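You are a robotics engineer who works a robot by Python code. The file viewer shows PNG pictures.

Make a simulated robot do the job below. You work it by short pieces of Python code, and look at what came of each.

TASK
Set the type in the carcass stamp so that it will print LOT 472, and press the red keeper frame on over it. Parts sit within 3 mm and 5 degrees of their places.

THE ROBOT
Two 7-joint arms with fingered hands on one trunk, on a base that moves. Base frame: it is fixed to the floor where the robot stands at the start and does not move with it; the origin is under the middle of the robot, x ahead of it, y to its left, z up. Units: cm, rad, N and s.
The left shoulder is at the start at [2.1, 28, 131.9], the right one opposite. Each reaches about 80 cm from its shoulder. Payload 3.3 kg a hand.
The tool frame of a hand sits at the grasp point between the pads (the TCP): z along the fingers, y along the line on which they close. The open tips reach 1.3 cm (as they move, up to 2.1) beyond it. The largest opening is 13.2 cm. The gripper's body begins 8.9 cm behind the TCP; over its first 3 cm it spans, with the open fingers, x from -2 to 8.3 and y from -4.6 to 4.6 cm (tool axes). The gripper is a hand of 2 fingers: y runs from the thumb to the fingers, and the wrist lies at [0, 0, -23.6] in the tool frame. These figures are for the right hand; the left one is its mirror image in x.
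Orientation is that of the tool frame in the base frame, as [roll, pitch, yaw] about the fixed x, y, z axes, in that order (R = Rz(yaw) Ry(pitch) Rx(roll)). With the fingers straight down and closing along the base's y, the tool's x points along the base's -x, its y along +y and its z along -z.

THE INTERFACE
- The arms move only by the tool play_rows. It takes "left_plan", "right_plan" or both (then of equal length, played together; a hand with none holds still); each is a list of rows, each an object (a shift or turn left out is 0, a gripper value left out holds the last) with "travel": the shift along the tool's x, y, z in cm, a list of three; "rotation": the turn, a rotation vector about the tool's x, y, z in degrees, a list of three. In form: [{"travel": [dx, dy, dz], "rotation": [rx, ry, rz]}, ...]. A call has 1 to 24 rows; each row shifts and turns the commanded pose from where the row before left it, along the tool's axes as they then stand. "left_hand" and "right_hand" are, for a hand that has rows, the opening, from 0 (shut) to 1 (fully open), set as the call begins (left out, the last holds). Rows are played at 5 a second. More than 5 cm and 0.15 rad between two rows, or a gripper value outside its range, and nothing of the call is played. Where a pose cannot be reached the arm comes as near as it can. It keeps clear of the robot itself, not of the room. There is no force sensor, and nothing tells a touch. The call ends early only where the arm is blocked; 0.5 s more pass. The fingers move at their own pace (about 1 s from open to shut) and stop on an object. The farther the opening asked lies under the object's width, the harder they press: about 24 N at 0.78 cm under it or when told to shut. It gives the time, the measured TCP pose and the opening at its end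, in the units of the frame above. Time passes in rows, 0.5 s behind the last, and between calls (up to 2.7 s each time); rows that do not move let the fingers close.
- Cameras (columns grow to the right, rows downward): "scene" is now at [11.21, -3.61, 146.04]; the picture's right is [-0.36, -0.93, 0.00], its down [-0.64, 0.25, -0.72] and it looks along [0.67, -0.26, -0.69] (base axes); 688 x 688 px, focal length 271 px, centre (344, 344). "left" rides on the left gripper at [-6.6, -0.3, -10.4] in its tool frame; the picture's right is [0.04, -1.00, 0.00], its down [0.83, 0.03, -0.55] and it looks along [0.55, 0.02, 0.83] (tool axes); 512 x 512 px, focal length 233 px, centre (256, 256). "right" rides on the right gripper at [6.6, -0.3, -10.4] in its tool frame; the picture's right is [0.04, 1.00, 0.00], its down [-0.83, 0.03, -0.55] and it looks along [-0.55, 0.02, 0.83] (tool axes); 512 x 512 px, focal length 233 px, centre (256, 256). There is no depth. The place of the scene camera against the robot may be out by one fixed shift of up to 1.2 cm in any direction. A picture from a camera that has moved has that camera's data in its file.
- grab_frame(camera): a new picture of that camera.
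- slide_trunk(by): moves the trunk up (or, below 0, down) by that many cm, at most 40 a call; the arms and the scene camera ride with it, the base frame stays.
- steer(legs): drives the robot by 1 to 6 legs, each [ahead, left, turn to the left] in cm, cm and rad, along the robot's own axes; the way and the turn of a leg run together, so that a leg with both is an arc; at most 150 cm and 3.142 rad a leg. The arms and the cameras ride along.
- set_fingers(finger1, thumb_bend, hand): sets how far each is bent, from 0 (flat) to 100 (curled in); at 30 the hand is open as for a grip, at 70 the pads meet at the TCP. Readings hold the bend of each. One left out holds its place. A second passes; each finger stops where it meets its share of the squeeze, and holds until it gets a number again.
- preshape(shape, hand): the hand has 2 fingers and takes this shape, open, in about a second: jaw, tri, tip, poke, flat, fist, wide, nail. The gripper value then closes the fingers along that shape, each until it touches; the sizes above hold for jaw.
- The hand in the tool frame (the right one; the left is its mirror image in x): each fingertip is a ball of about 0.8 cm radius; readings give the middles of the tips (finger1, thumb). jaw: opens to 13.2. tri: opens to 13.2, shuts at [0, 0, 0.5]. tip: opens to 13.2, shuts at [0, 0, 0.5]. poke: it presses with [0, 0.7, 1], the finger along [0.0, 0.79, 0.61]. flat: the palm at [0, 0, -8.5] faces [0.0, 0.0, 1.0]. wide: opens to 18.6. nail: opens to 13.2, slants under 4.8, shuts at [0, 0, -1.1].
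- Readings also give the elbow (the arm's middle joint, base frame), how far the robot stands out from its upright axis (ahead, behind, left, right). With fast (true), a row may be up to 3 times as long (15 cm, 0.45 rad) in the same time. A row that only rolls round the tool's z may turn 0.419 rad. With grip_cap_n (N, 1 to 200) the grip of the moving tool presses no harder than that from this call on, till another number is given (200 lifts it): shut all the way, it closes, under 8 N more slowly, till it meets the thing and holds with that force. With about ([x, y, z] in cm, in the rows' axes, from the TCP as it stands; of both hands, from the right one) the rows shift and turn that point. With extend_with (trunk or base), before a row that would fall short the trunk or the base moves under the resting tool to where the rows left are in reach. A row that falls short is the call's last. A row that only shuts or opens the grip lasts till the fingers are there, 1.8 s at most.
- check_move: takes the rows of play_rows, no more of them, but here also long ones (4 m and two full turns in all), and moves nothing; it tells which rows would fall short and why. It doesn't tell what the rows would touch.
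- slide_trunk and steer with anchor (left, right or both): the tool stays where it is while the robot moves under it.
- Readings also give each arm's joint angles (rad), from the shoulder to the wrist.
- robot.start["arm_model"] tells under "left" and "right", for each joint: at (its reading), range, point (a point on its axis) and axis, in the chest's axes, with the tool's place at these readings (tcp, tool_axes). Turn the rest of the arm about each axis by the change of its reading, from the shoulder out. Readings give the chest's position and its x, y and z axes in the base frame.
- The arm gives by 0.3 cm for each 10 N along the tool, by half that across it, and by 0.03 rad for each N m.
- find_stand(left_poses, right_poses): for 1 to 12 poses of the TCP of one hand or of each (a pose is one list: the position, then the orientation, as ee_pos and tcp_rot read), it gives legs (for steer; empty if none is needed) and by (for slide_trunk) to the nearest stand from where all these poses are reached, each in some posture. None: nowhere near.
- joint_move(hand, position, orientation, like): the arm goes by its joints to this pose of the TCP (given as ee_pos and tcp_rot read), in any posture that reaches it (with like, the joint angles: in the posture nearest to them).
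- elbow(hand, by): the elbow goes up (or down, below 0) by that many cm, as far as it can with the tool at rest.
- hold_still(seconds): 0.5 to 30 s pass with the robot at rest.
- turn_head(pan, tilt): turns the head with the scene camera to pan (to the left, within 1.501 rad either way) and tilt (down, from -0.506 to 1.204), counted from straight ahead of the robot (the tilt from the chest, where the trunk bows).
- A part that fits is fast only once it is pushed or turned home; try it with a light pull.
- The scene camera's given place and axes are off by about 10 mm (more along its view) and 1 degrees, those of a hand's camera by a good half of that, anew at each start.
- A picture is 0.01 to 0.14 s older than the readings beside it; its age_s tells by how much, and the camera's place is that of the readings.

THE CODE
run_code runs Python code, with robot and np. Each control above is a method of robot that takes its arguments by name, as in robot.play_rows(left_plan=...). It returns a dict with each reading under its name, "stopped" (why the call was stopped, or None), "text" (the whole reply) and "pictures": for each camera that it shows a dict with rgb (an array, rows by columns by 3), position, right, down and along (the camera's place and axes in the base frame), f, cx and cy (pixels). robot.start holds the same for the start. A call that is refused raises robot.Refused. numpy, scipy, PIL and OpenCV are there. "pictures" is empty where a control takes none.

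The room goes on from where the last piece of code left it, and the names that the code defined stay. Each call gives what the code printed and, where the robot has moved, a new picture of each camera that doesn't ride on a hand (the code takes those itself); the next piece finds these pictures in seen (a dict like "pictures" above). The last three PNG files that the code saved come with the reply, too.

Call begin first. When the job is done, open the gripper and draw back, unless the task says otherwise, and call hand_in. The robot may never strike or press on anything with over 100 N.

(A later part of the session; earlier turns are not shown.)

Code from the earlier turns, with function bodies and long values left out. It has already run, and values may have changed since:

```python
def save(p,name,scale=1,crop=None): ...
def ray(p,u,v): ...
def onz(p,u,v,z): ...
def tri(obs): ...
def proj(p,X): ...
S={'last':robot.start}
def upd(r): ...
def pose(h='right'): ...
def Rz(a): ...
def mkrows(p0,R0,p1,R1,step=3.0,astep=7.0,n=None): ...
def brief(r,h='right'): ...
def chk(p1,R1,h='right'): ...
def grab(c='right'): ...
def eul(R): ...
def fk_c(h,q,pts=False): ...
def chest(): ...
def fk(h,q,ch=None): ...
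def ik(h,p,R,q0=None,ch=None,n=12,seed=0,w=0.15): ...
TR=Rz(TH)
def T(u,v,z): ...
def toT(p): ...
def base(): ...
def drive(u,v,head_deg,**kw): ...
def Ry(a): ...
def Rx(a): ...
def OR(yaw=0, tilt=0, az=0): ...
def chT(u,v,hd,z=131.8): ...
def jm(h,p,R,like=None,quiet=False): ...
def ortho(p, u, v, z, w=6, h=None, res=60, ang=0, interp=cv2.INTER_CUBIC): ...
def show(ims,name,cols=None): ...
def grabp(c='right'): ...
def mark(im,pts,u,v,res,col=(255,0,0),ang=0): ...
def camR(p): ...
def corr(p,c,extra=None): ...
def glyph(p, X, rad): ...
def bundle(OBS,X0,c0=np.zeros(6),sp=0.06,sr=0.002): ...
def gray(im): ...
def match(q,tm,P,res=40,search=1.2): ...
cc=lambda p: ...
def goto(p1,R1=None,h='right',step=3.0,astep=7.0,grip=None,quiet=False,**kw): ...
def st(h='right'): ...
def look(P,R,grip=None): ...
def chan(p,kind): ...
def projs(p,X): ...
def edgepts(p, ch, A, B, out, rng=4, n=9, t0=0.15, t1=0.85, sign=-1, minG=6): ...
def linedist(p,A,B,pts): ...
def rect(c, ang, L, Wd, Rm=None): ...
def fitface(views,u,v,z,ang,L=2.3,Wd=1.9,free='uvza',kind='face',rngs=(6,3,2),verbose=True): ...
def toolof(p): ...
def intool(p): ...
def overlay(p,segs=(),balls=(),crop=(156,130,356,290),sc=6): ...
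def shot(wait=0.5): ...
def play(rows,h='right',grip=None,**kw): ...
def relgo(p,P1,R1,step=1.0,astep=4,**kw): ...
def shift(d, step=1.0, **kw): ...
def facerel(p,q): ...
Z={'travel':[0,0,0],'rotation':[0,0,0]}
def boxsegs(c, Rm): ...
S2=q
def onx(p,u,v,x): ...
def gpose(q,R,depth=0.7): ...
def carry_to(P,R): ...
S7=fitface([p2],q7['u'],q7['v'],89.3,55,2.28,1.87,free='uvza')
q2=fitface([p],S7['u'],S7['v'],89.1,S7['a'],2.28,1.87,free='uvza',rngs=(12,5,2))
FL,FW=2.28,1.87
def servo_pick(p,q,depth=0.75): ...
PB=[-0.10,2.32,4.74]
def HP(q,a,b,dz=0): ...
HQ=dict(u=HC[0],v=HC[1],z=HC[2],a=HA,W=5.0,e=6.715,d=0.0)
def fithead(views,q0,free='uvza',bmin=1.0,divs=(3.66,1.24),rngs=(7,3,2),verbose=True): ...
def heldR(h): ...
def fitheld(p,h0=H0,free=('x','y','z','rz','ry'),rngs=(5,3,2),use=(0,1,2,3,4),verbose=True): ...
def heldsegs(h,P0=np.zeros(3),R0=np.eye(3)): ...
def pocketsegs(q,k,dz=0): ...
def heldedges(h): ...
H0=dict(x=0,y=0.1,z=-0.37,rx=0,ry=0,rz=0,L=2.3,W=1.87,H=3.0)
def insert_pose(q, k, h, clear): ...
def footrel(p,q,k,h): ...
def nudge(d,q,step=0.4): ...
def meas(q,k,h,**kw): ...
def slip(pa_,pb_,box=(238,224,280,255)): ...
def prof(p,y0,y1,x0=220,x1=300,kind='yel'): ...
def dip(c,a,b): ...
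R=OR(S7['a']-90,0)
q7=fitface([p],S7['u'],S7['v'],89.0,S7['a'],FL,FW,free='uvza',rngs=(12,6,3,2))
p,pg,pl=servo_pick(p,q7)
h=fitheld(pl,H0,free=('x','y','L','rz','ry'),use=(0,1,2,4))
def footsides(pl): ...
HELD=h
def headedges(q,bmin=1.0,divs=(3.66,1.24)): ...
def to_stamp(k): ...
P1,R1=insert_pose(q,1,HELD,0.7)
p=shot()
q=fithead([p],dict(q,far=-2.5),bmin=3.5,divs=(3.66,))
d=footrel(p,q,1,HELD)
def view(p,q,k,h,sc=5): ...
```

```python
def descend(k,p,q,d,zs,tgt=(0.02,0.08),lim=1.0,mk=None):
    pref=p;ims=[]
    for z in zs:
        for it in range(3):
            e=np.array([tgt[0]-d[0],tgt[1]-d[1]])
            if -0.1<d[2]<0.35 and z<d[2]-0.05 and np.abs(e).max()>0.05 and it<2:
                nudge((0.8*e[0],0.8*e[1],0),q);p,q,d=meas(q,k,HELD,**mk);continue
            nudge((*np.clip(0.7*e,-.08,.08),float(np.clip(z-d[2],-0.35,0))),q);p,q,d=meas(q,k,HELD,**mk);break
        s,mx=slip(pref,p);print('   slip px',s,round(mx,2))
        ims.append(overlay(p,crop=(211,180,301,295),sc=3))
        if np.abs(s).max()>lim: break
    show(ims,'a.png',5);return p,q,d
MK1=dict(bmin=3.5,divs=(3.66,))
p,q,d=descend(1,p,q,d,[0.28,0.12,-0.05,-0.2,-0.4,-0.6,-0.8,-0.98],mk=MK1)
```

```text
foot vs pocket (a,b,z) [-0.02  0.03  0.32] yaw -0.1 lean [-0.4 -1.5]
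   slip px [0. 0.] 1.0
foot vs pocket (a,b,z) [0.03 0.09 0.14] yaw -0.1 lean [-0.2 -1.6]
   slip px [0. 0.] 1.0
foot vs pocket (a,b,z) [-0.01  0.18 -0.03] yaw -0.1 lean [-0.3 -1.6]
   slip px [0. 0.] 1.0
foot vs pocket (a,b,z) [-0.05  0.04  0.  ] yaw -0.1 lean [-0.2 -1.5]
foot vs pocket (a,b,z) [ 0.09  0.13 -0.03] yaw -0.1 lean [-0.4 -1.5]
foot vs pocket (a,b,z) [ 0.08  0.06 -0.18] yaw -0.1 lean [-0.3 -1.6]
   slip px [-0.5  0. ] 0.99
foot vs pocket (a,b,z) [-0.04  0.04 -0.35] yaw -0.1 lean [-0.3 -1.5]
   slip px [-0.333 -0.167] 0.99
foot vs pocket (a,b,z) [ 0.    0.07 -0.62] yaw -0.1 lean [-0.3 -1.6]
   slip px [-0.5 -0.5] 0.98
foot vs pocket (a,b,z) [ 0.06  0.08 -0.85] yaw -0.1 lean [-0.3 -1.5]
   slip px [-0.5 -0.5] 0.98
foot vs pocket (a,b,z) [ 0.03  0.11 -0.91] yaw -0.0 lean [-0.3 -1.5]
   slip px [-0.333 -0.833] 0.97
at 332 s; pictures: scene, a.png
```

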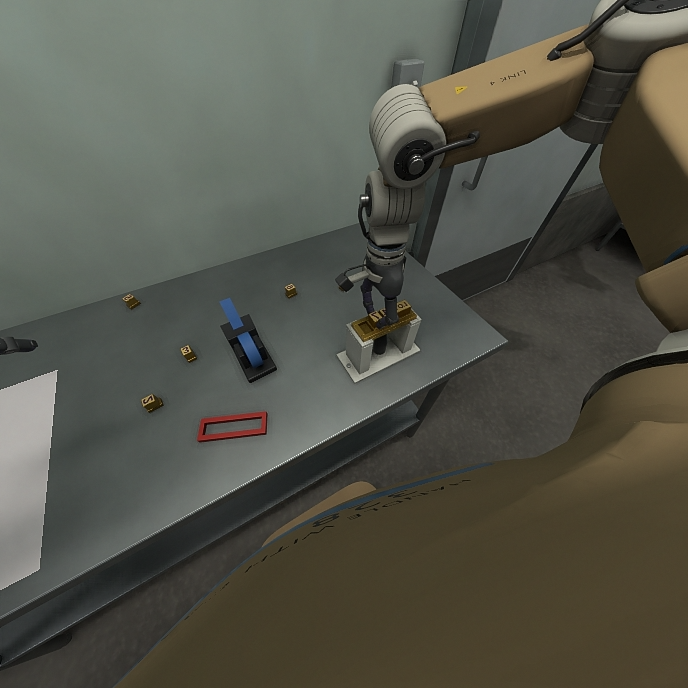

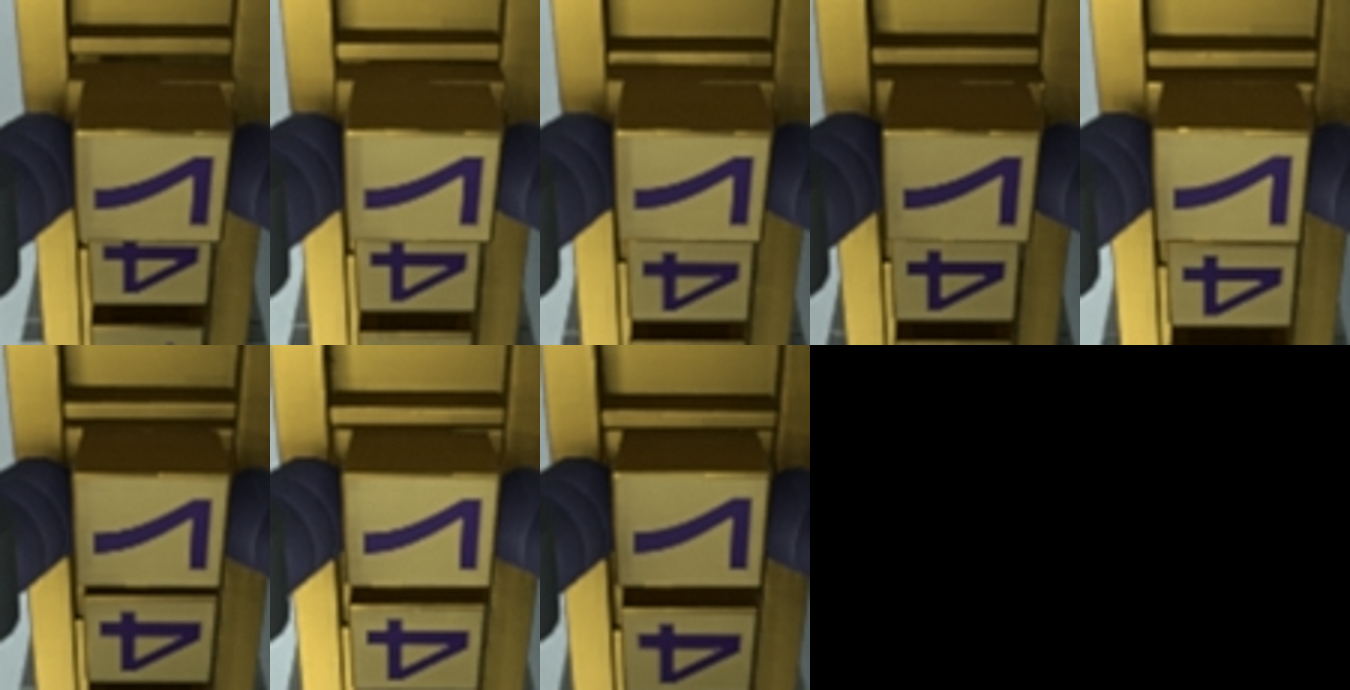

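```python
nudge((0,-0.02,-0.1),q);p,q,d=meas(q,1,HELD,**MK1)
play([Z],grip=0.27);p1_=shot()
nudge((0,0,7),q,step=1.2)
goto(T(43,-78,107.5),OR(0,20));p2=shot()
q=fithead([p2],dict(q,far=None),bmin=3.5,divs=(),free='uva')
show([ortho(p2,q['u'],q['v'],q['z']+2.12,w=16,h=8,res=80,ang=q['a'])],'a.png')
goto(T(48,-72,108),OR(7,0))
r=drive(6,-3,0);st()
R=OR(S2['a']-90,0)
goto(T(S2['u'],S2['v'],100),R,grip=0.28)
goto(T(S2['u'],S2['v'],93),R);p=shot()
q2=fitface([p],S2['u'],S2['v'],89.0,S2['a'],FL,FW,free='uvza',rngs=(12,6,3,2));facerel(p,q2)
show([overlay(p,[(a,b) for a,b,_ in rect(T(q2['u'],q2['v'],q2['z']),q2['a'],FL,FW)],crop=(126,130,386,300),sc=4)],'b.png')
```

```text
foot vs pocket (a,b,z) [ 0.06  0.1  -1.05] yaw -0.0 lean [-0.3 -1.5]
t 339.0 right T [ 42.96 -78.   107.45] yaw 0.3 z [ 0.343  0.004 -0.939] gap 3.56 q [ 2.29  0.86 -2.17  2.37 -1.18 -0.06  1.43]
Traceback (most recent call last):
  File "code74", line 5, in <module>
    q=fithead([p2],dict(q,far=None),bmin=3.5,divs=(),free='uva')
  File "code58", line 18, in fithead
    if verbose: print({k:round(float(x),3) for k,x in par.items()},'rms %.2f'%np.sqrt(np.mean(o.fun**2)),'n',[len(x) for x in E_[0]])
                               ~~~~~^^^
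TypeError: float() argument must be a string or a real number, not 'NoneType'
at 340 s; pictures: scene
```

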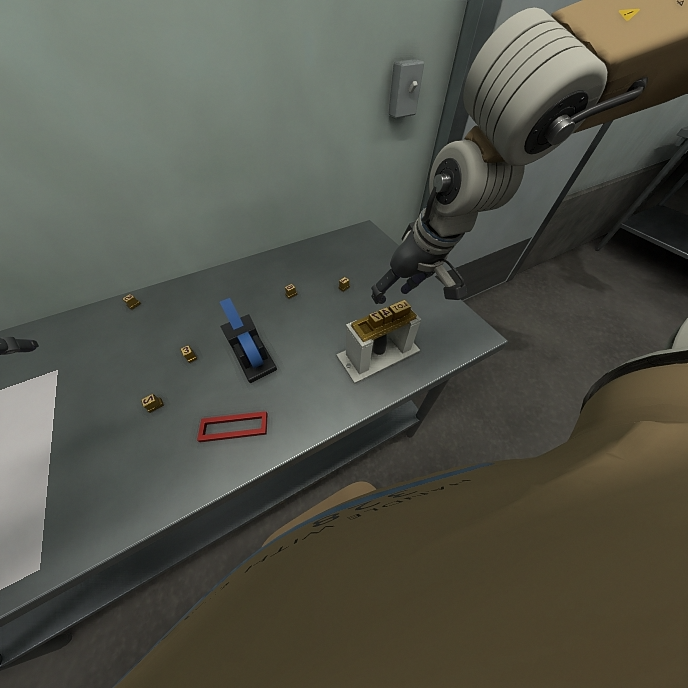

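```python
show([ortho(p2,q['u'],q['v'],q['z']+2.12,w=16,h=8,res=80,ang=q['a'])],'a.png')
goto(T(48,-72,108),OR(7,0))
r=drive(6,-3,0);st()
R=OR(S2['a']-90,0)
goto(T(S2['u'],S2['v'],100),R,grip=0.28)
goto(T(S2['u'],S2['v'],93),R);p=shot()
q2=fitface([p],S2['u'],S2['v'],89.0,S2['a'],FL,FW,free='uvza',rngs=(12,6,3,2));facerel(p,q2)
show([overlay(p,[(a,b) for a,b,_ in rect(T(q2['u'],q2['v'],q2['z']),q2['a'],FL,FW)],crop=(126,130,386,300),sc=4)],'b.png')
```

```text
t 340.8 right T [ 48.03 -71.87 108.12] yaw 7.1 z [-0.006  0.002 -1.   ] gap 3.56 q [ 2.16  0.43 -2.17  1.68 -1.18  0.49  1.06]
stop None base [ 6.147 -2.477  0.   ] 0.26771955534907477
t 343.9 right T [ 48.16 -26.98 108.16] yaw 7.1 z [-0.002  0.003 -1.   ] gap 3.56 q [ 2.16  0.43 -2.17  1.68 -1.18  0.49  1.06]
t 345.1 right T [ 56.54 -27.62  99.93] yaw 7.2 z [-0.006  0.001 -1.   ] gap 3.56 q [ 1.85  0.23 -2.25  1.06 -1.14  0.53  0.74]
t 346.1 right T [ 56.29 -27.72  93.11] yaw 7.1 z [ 0.008 -0.002 -1.   ] gap 3.56 q [ 1.69  0.24 -2.21  1.02 -1.08  0.4   0.73]
{'u': 56.47, 'v': -27.78, 'z': 89.2, 'a': 97.19, 'L': 2.28, 'W': 1.87} rms 0.35 n 36
face in tool [-0.02 -0.    3.84] up dir in tool [-0.001  1.     0.   ] tool [ 56.42 -27.79  93.04]
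at 347 s; pictures: scene, a.png, b.png
```

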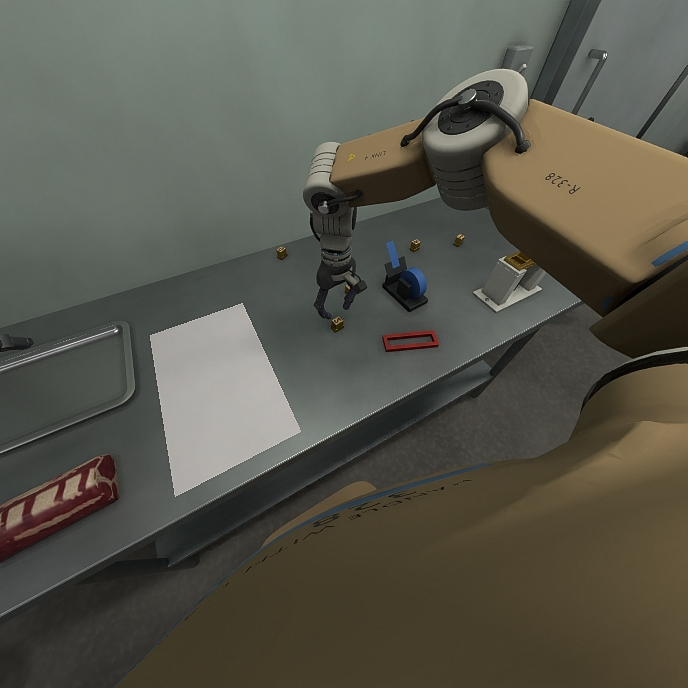

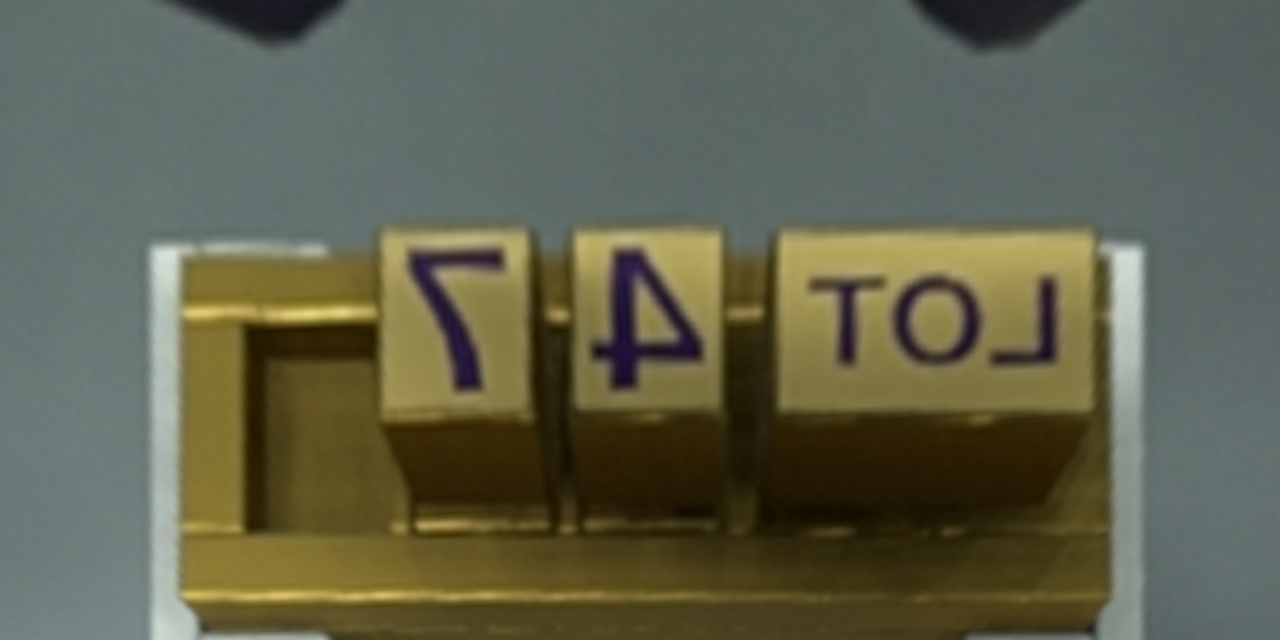

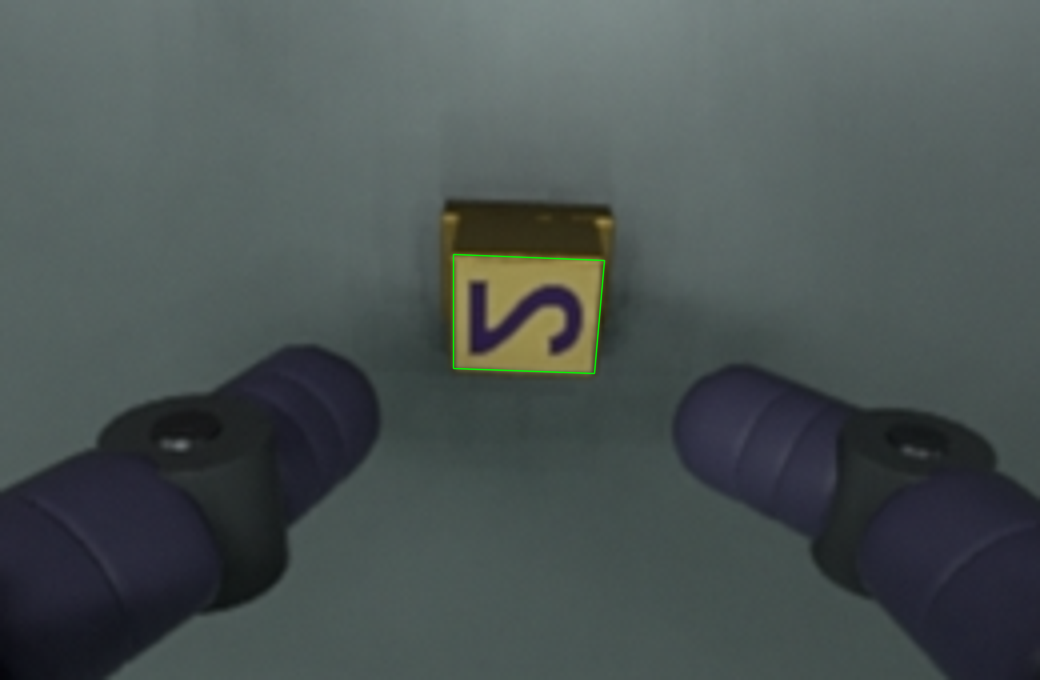

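```python
p,pg,pl=servo_pick(p,q2)
h=fitheld(pl,H0,free=('x','y','z','rz'),use=(0,1,2,4))
h=fitheld(pl,H0,free=('x','y','L','rz','ry'),use=(0,1,2,4))
print([(a,float(b),float(c)) for a,b,c in footsides(pl)])
show([overlay(intool(pl),heldsegs(h),crop=(206,180,306,270),sc=8)],'b.png')
```

```text
face in tool [ 0.04 -0.02  1.11] up dir in tool [ 0.004  1.    -0.003] tool [ 56.49 -27.54  90.35]
face in tool [-0.05  0.01 -0.25] up dir in tool [ 0.001  1.    -0.003] tool [ 56.39 -27.76  89.02]
1.99 [[0.02, 1.83, 0.5], [-0.05, -1.64, 0.37]]
2.01
{'x': -0.1, 'y': 0.14, 'z': -0.28, 'rx': 0.0, 'ry': 0.0, 'rz': -0.03, 'L': 2.3, 'W': 1.87, 'H': 3.0} rms 0.20 [11, 11, 11, 11]
{'x': -0.04, 'y': 0.14, 'z': -0.37, 'rx': 0.0, 'ry': -0.35, 'rz': -0.02, 'L': 2.26, 'W': 1.87, 'H': 3.0} rms 0.15 [11, 11, 11, 11]
[(204, 233.69, 286.63), (205, 233.53, 286.75), (206, 233.4, 287.38), (207, 233.37, 287.6), (208, 233.38, 287.75), (209, 233.38, 287.83), (210, 233.4, 287.8), (211, 233.42, 287.71), (212, 233.37, 287.69), (213, 233.33, 287.61)]
at 354 s; pictures: scene, a.png, b.png
```

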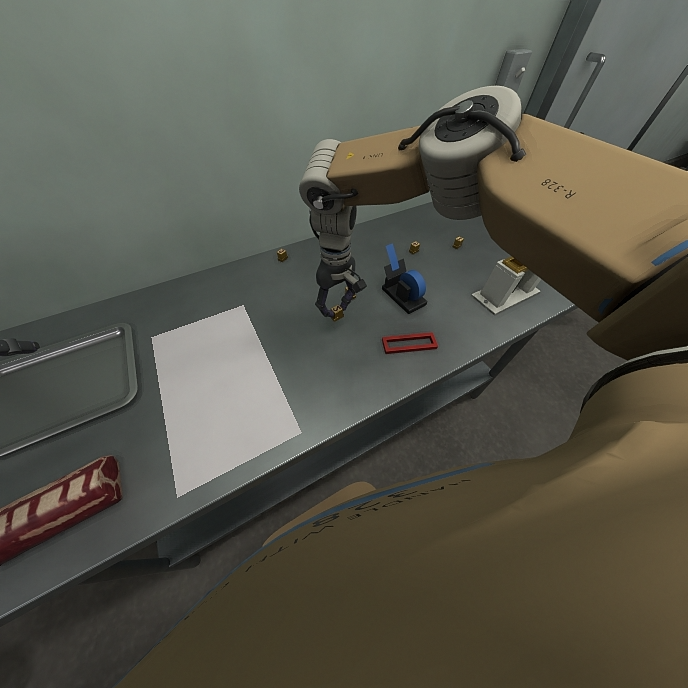

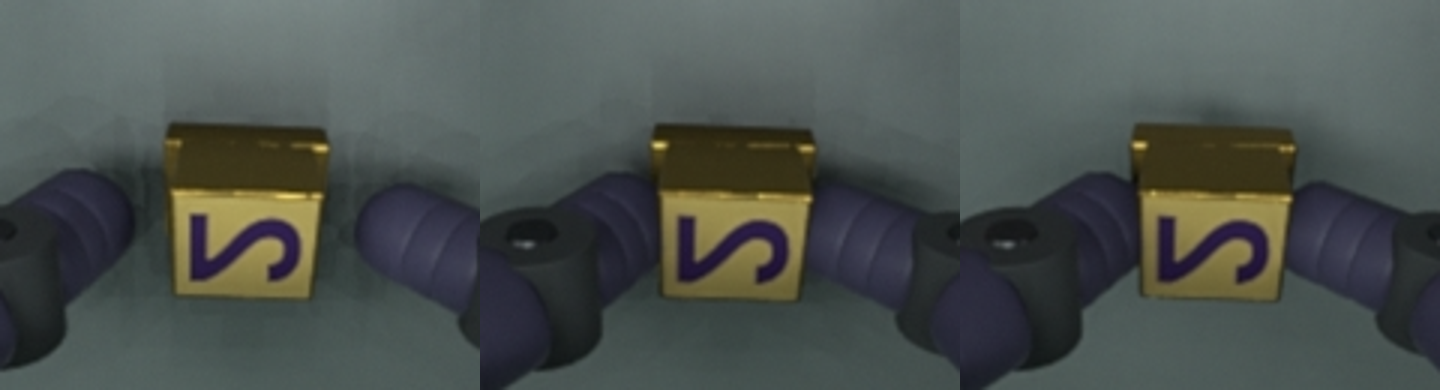

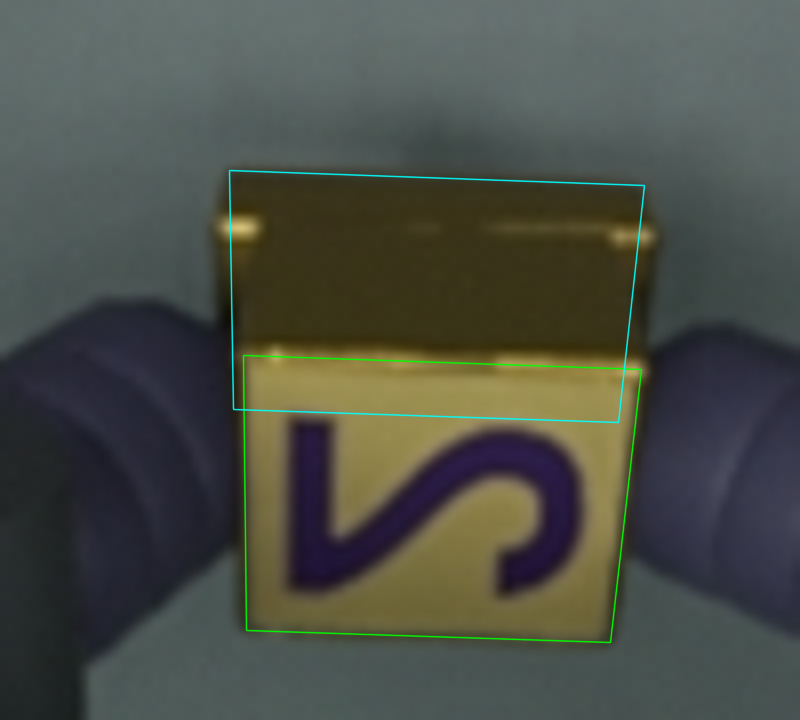

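```python
HELD=fitheld(pl,dict(H0,z=0.0,x=-0.2),free=('x','y','L','rz','ry'),use=(0,1,2,4))
shift((-3,0,4),step=2)
p,q=to_stamp(2)
P1,R1=insert_pose(q,2,HELD,2.8);relgo(p,P1+TR@[0,0.15,0],R1);p=shot()
q=fithead([p],dict(q,far=-1.5),bmin=5.0,divs=());footrel(p,q,2,HELD)
P1,R1=insert_pose(q,2,HELD,0.7);relgo(p,P1+TR@[0,0.1,0],R1,step=0.6);p=shot()
q=fithead([p],dict(q,far=0.0),bmin=5.3,divs=());d=footrel(p,q,2,HELD);print(slip(pl,p))
def view(p,q,k,h,sc=5): 
    cr=(186,140,326,370)
    return [overlay(p,heldsegs(h,*toolof(p))+sum([pocketsegs(q,j) for j in range(k,3)],[])+[(e[0],e[1],(255,0,255)) for e in headedges(q,5.3,())],crop=cr,sc=sc),overlay(p,crop=cr,sc=sc)]
show(view(p,q,2,HELD),'a.png')
```

```text
{'x': -0.33, 'y': 0.15, 'z': 0.0, 'rx': 0.0, 'ry': 2.98, 'rz': 0.02, 'L': 2.35, 'W': 1.87, 'H': 3.0} rms 0.11 [11, 11, 11, 11]
t 358.1 right T [ 45.96 -26.99 108.04] yaw -59.8 z [-0.     0.003 -1.   ] gap 1.96 q [ 2.11  0.51 -2.05  1.79 -1.27  0.4   2.28]
stop None base [  5.682 -47.154   0.   ] 0.03853643729674516
t 362.2 right T [ 44.57 -74.11 106.9 ] yaw -90.1 z [ 0.002 -0.    -1.   ] gap 1.96 q [ 2.1   0.61 -2.06  1.87 -1.28  0.35  2.79]
{'u': 44.436, 'v': -78.04, 'z': 99.073, 'a': -0.021, 'W': 4.96, 'e': 6.72, 'd': 0.0} rms 0.12 n [14, 14, 8, 8]
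foot vs pocket (a,b,z) [ 0.31 -1.09  4.86] yaw 0.0 lean [-0.2 -2.9]
{'u': 44.444, 'v': -78.073, 'z': 98.902, 'a': -0.282, 'W': 4.96, 'e': 6.72, 'd': 0.0, 'far': -1.5} rms 0.15 n [14, 14, 8, 8, 8]
foot vs pocket (a,b,z) [-0.03  0.22  2.83] yaw 0.4 lean [-0.2 -3. ]
{'u': 44.468, 'v': -77.994, 'z': 99.018, 'a': -0.348, 'W': 4.96, 'e': 6.72, 'd': 0.0, 'far': 0.0} rms 0.18 n [14, 14, 8, 8, 8]
foot vs pocket (a,b,z) [-0.04  0.02  0.65] yaw -0.1 lean [ 0.4 -3.2]
(array([-0.333,  0.   ]), 0.9556768536567688)
at 366 s; pictures: scene, a.png
```

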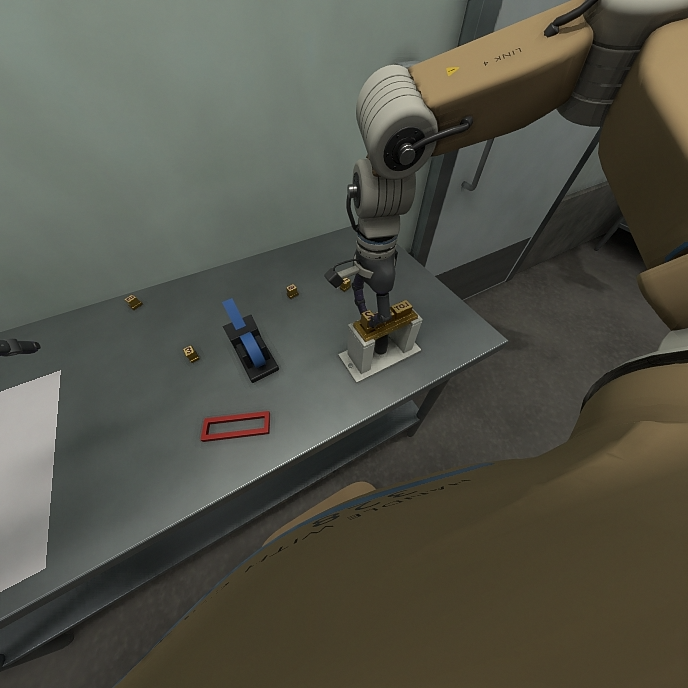

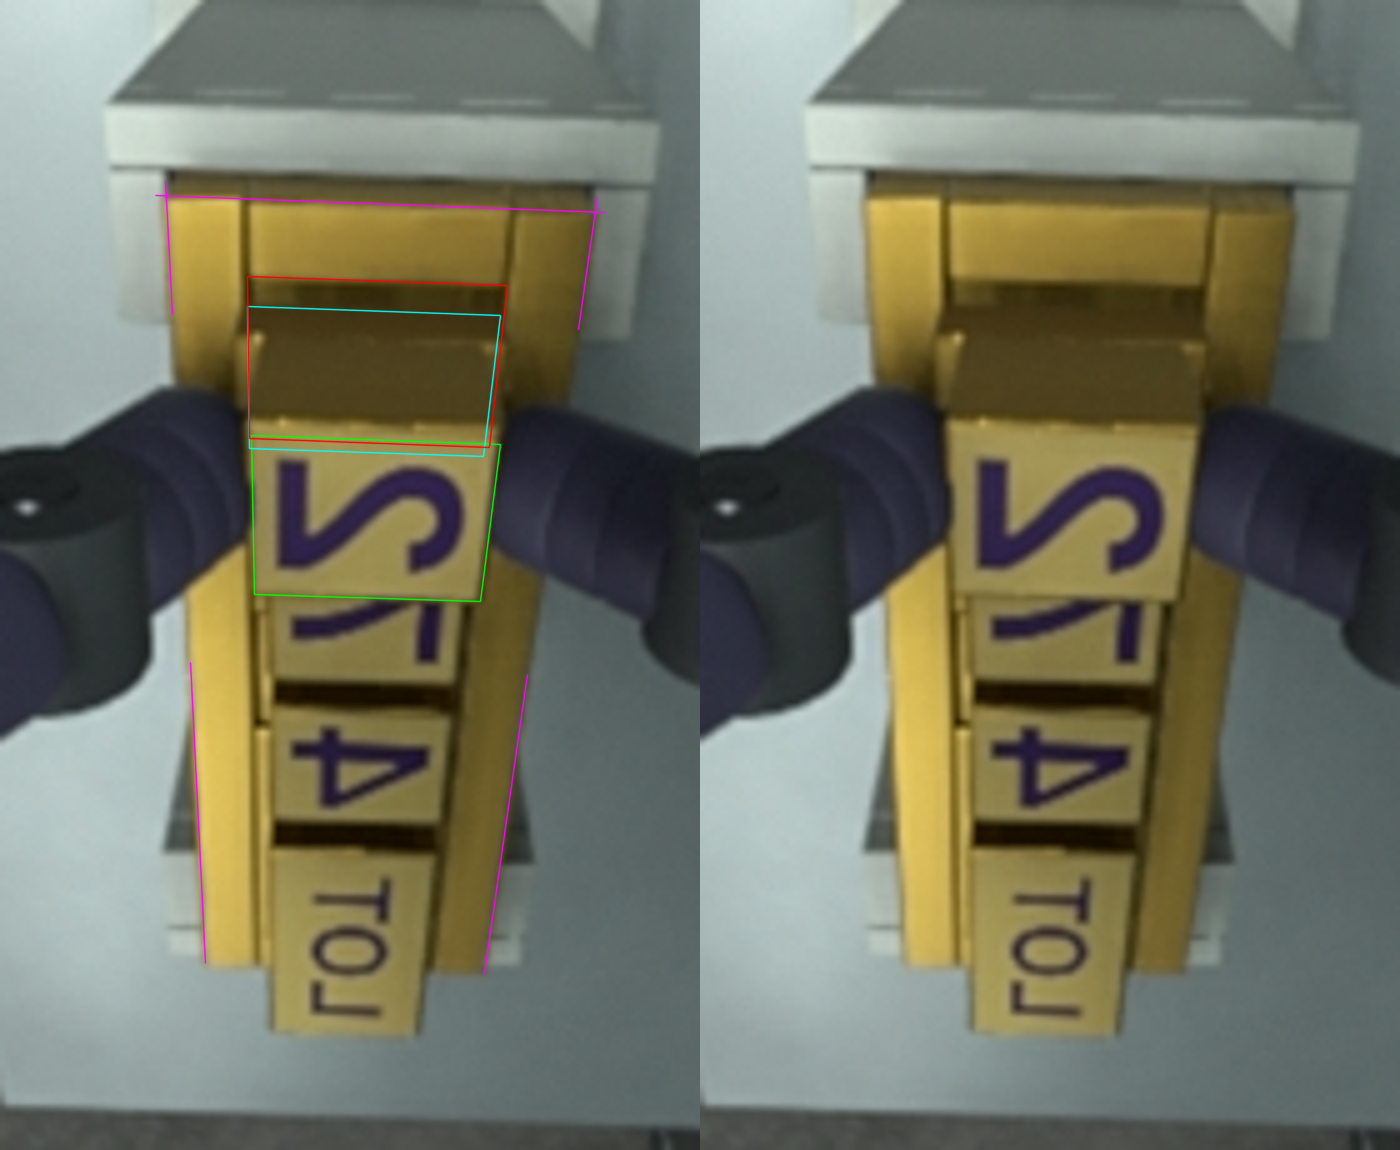

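```python
MK2=dict(bmin=5.3,divs=())
p,q,d=descend(2,p,q,d,[0.35,0.18,0.0,-0.18,-0.4,-0.6,-0.8,-0.98],tgt=(0.02,0.07),mk=MK2)
```

```text
foot vs pocket (a,b,z) [0.03 0.11 0.32] yaw -0.1 lean [ 0.3 -3.2]
   slip px [-1.667 -0.167] 0.99
at 367 s; pictures: scene, a.png
```

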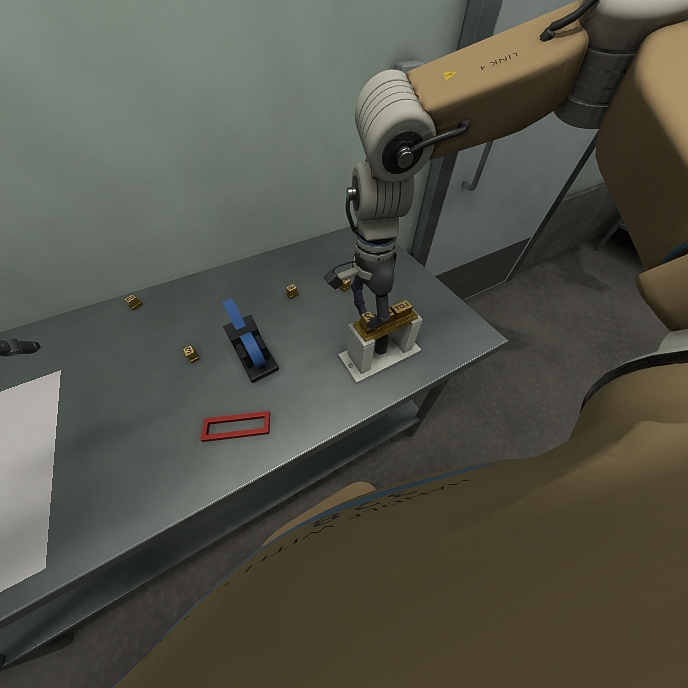

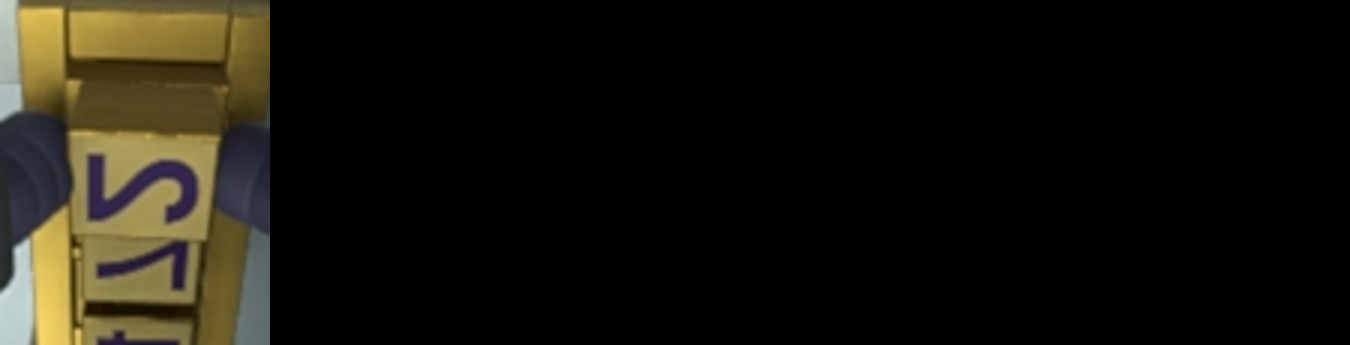

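```python
print(S['last']['right_fingertips'],S['last']['right_bend'],S['last']['right_finger_gap'])
print(slip(pl,p),slip(pl,p,(232,205,290,222)),slip(pl,p,(205,222,230,250)),slip(pl,p,(292,224,315,250)))
show([overlay(pl,crop=(211,180,301,265),sc=8),overlay(p,crop=(211,180,301,265),sc=8)],'a.png')
```

```text
[[0.02, 1.83, 0.5], [-0.02, -1.68, 0.47]] [64.0, 65.0] 1.88
(array([-1.833, -0.333]), 0.9557287096977234) (array([-0.5  ,  0.167]), 0.6212828159332275) (array([-0.833, -0.333]), 0.8382884860038757) (array([-7.167, -0.167]), 0.5539713501930237)
at 367 s; pictures: a.png
```

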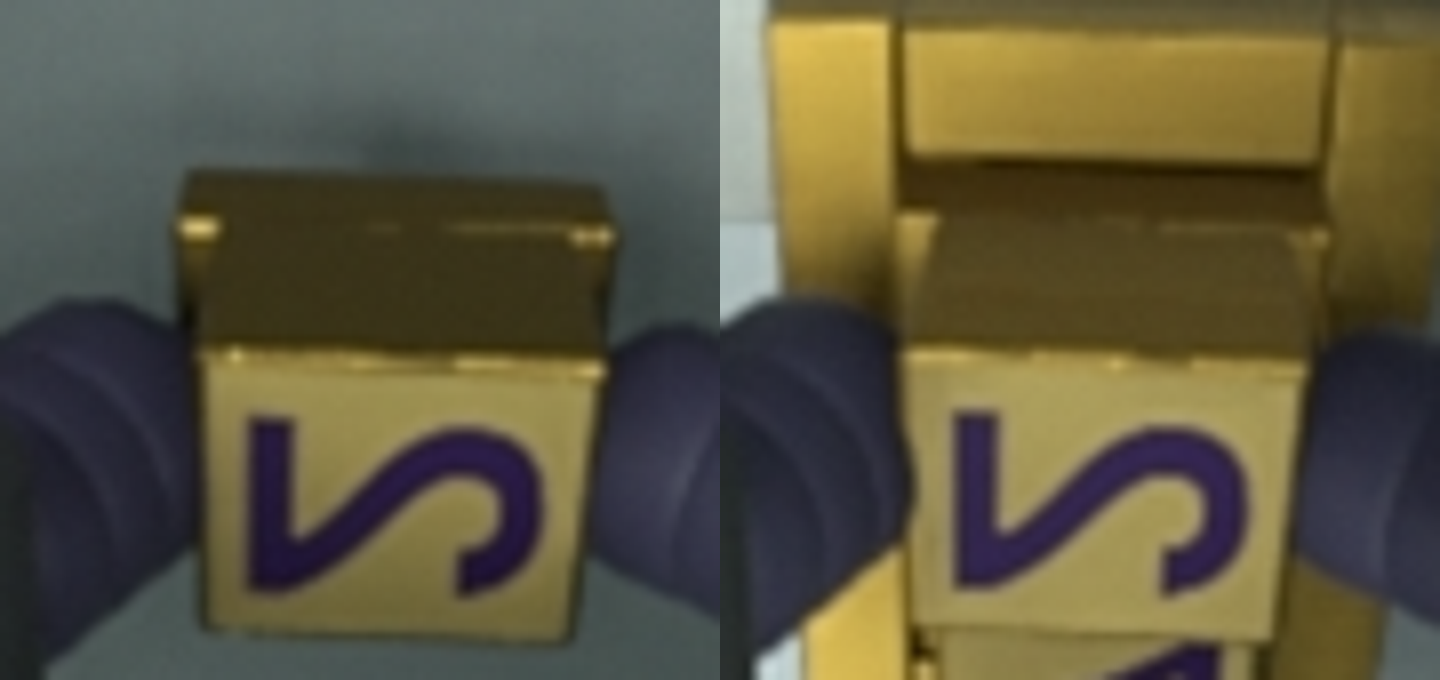

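```python
p,q,d=descend(2,p,q,d,[0.15,0.0,-0.18,-0.4,-0.6,-0.8,-0.98],tgt=(0.02,0.06),mk=MK2,lim=1.8)
```

```text
foot vs pocket (a,b,z) [0.03 0.07 0.14] yaw -0.1 lean [ 0.4 -3.2]
   slip px [0. 0.] 1.0
foot vs pocket (a,b,z) [ 0.04  0.01 -0.  ] yaw -0.2 lean [ 0.4 -3.1]
   slip px [0.5 0. ] 1.0
foot vs pocket (a,b,z) [0.04 0.01 0.  ] yaw -0.2 lean [ 0.4 -3.1]
foot vs pocket (a,b,z) [0.07 0.11 0.  ] yaw -0.1 lean [ 0.3 -3.2]
foot vs pocket (a,b,z) [-0.06  0.12 -0.21] yaw -0.1 lean [ 0.5 -3.1]
   slip px [0.5 0. ] 0.99
foot vs pocket (a,b,z) [ 0.05  0.05 -0.45] yaw -0.1 lean [ 0.4 -3.2]
   slip px [ 0.5   -0.167] 0.99
foot vs pocket (a,b,z) [ 0.07  0.09 -0.51] yaw -0.1 lean [ 0.4 -3.2]
   slip px [ 0.5   -0.333] 0.98
foot vs pocket (a,b,z) [-0.02  0.09 -0.78] yaw -0.1 lean [ 0.3 -3.2]
   slip px [ 1.333 -0.333] 0.99
foot vs pocket (a,b,z) [ 0.04  0.08 -1.02] yaw -0.2 lean [ 0.3 -3.1]
   slip px [ 1.5   -0.167] 0.98
at 376 s; pictures: scene, a.png
```

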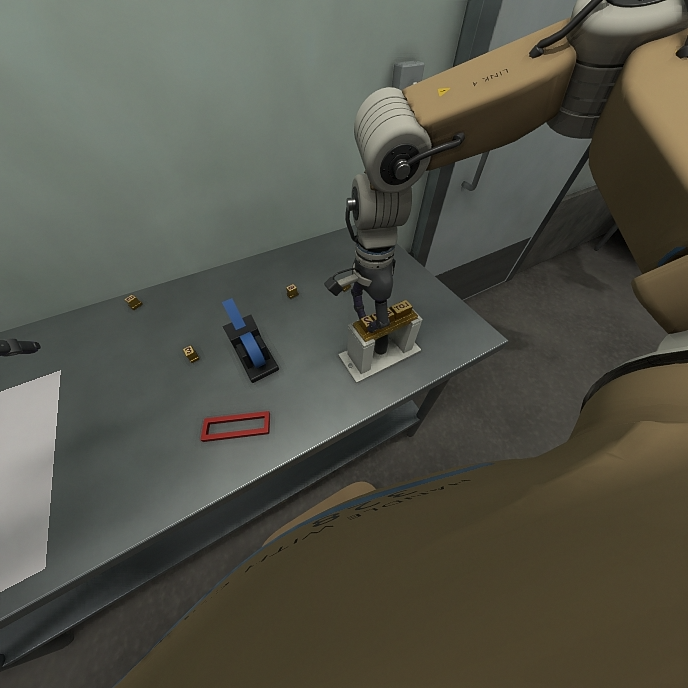

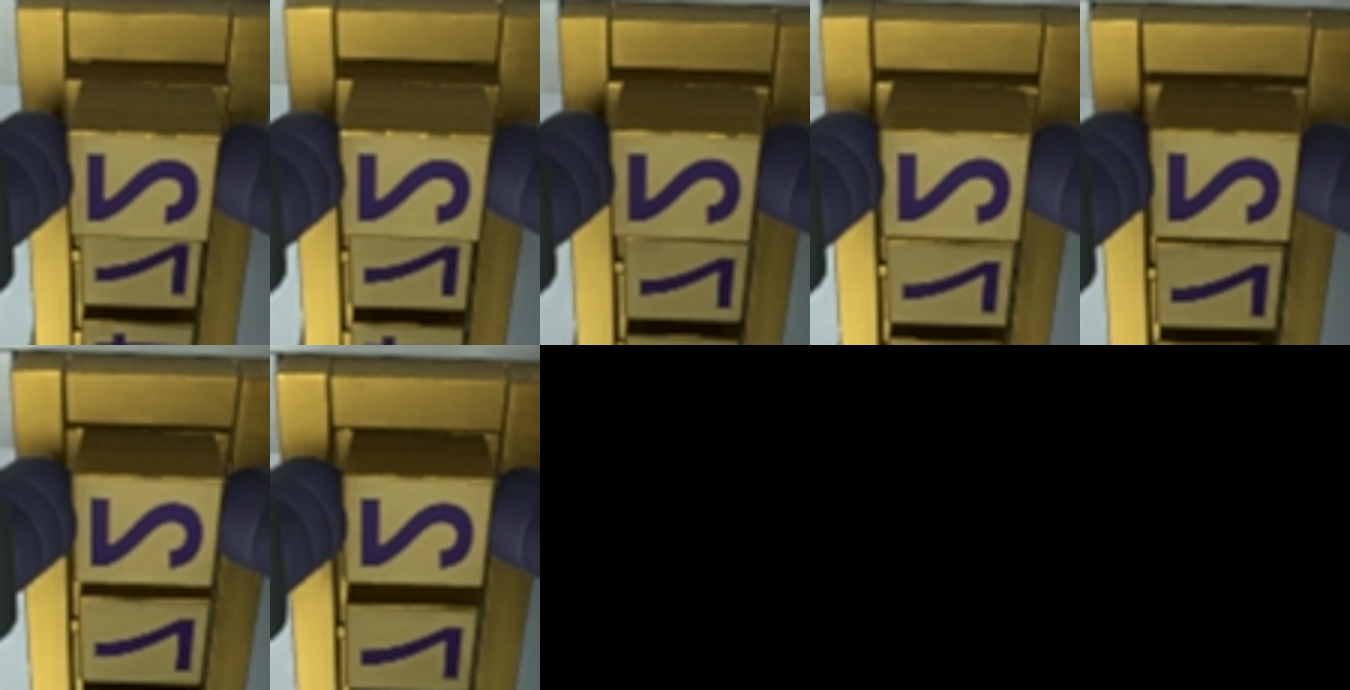

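```python
nudge((0,0,-0.05),q);play([Z],grip=0.27);p1_=shot()
nudge((0,0,7),q,step=1.2)
goto(T(43,-78,107.5),OR(0,20));p2=shot()
goto(T(50,-78,107),OR(0,0));p3=shot()
a=ortho(p2,q['u'],q['v'],q['z']+2.12,w=16,h=7,res=80,ang=q['a']);b=ortho(p3,q['u'],q['v'],q['z']+2.12,w=16,h=7,res=80,ang=q['a'])
show([a,b,b[:,::-1]],'a.png',1)
```

```text
t 383.8 right T [ 43.08 -78.14 107.5 ] yaw 0.3 z [ 0.343 -0.    -0.939] gap 3.48 q [ 2.28  0.88 -2.19  2.35 -1.18 -0.08  1.39]
t 385.3 right T [ 49.92 -77.86 106.96] yaw 0.1 z [-0.008 -0.004 -1.   ] gap 3.48 q [ 2.11  0.54 -2.22  1.55 -1.23  0.46  0.94]
at 386 s; pictures: scene, a.png
```

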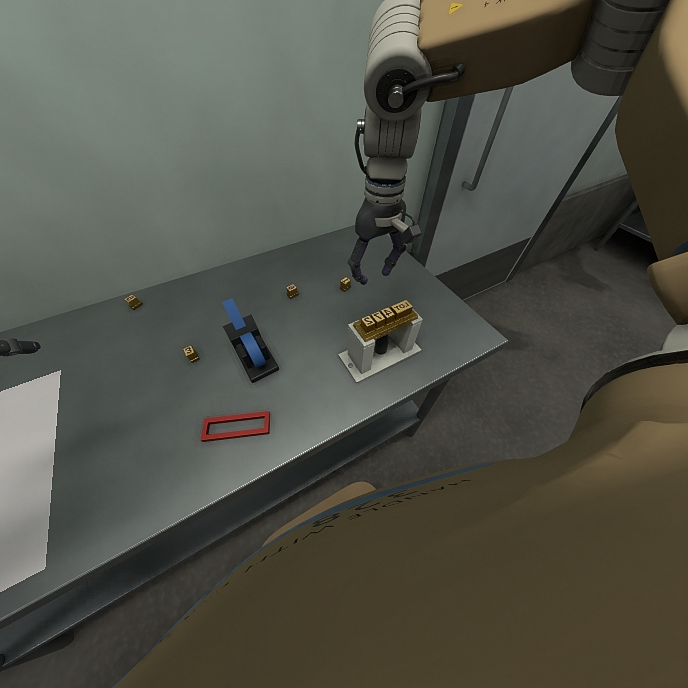

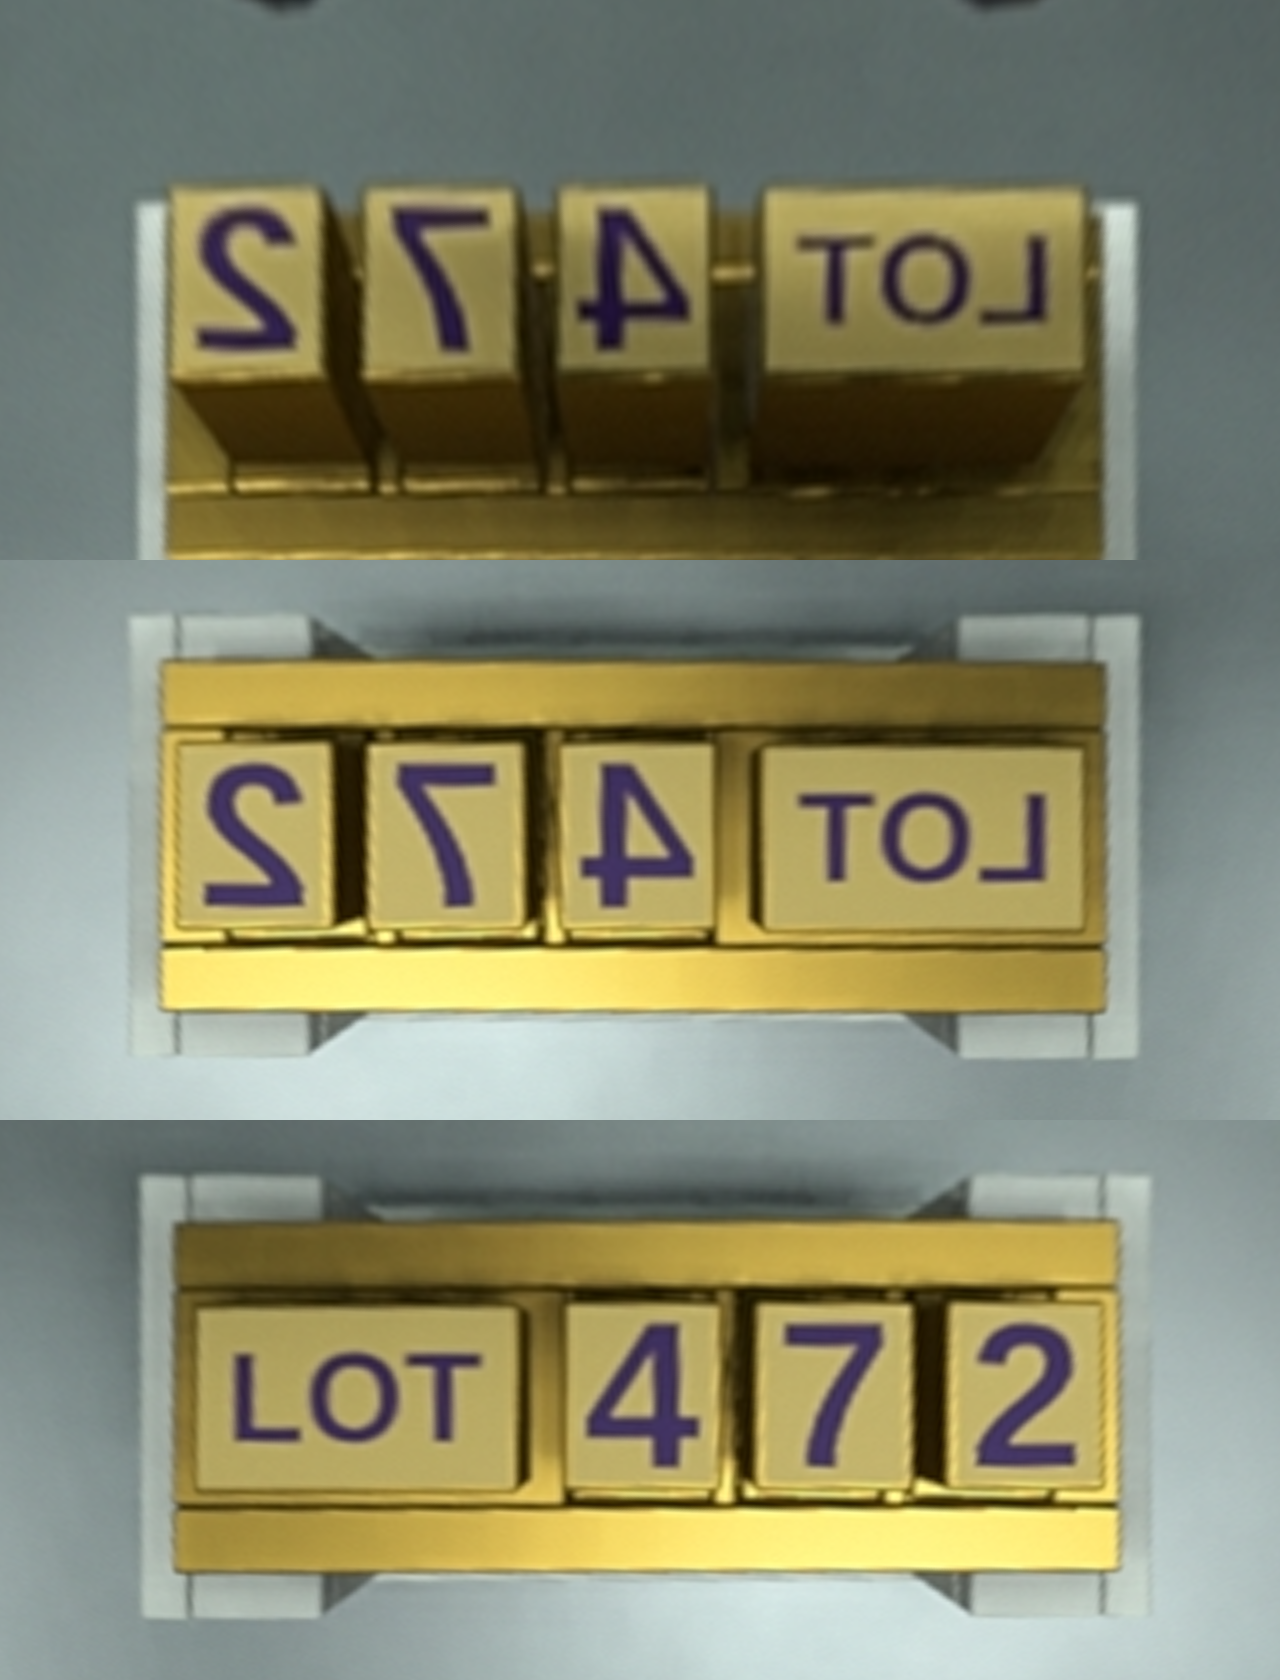

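```python
goto(T(46,-74,108),OR(50,0))
r=drive(4,-14,0);st()
FV=[]
FV.append(look((43.4,-41.3,96),OR(67.7,0),grip=0.46))
FV.append(look((43.4,-41.3,92),OR(67.7,0)))
FV.append(look((43.4,-41.3,92),OR(-22.3,0)))
FV.append(look((41,-40.3,92),OR(-22.3,20,-22.3)))
show([np.asarray(w['rgb']) for w in FV],'a.png',2)
show([ortho(w,43.4,-41.3,87.0,w=16,h=7,res=45,ang=-22.3) for w in FV],'b.png',2)
```

```text
t 387.7 right T [ 45.96 -74.11 108.1 ] yaw 49.7 z [ 0.006 -0.001 -1.   ] gap 3.48 q [ 2.2   0.55 -2.2   1.82 -1.18  0.44  0.33]
stop None base [  4.305 -13.711   0.   ] 0.03853643729674516
t 390.4 right T [ 44.22 -41.16 108.18] yaw 50.0 z [ 0.004  0.001 -1.   ] gap 3.48 q [ 2.2   0.55 -2.2   1.81 -1.18  0.44  0.32]
t 392.4 right T [ 43.54 -41.29  96.  ] yaw 67.5 z [ 0.002 -0.002 -1.   ] gap 5.95 q [ 1.87  0.56 -2.18  1.79 -1.08  0.14  0.  ]
t 393.8 right T [ 43.3  -41.32  92.13] yaw 68.0 z [ 0.    -0.001 -1.   ] gap 5.95 q [ 1.76  0.55 -2.2   1.73 -1.02  0.07 -0.03]
t 397.2 right T [ 43.46 -41.35  91.83] yaw -22.5 z [-0.004 -0.003 -1.   ] gap 5.95 q [ 1.63  0.6  -1.98  1.69 -1.19  0.    1.47]
t 398.9 right T [ 41.07 -40.39  92.04] yaw -22.2 z [ 0.324 -0.123 -0.938] gap 5.95 q [ 1.61  0.54 -2.04  2.13 -1.3  -0.55  1.98]
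at 399 s; pictures: scene, a.png, b.png
```

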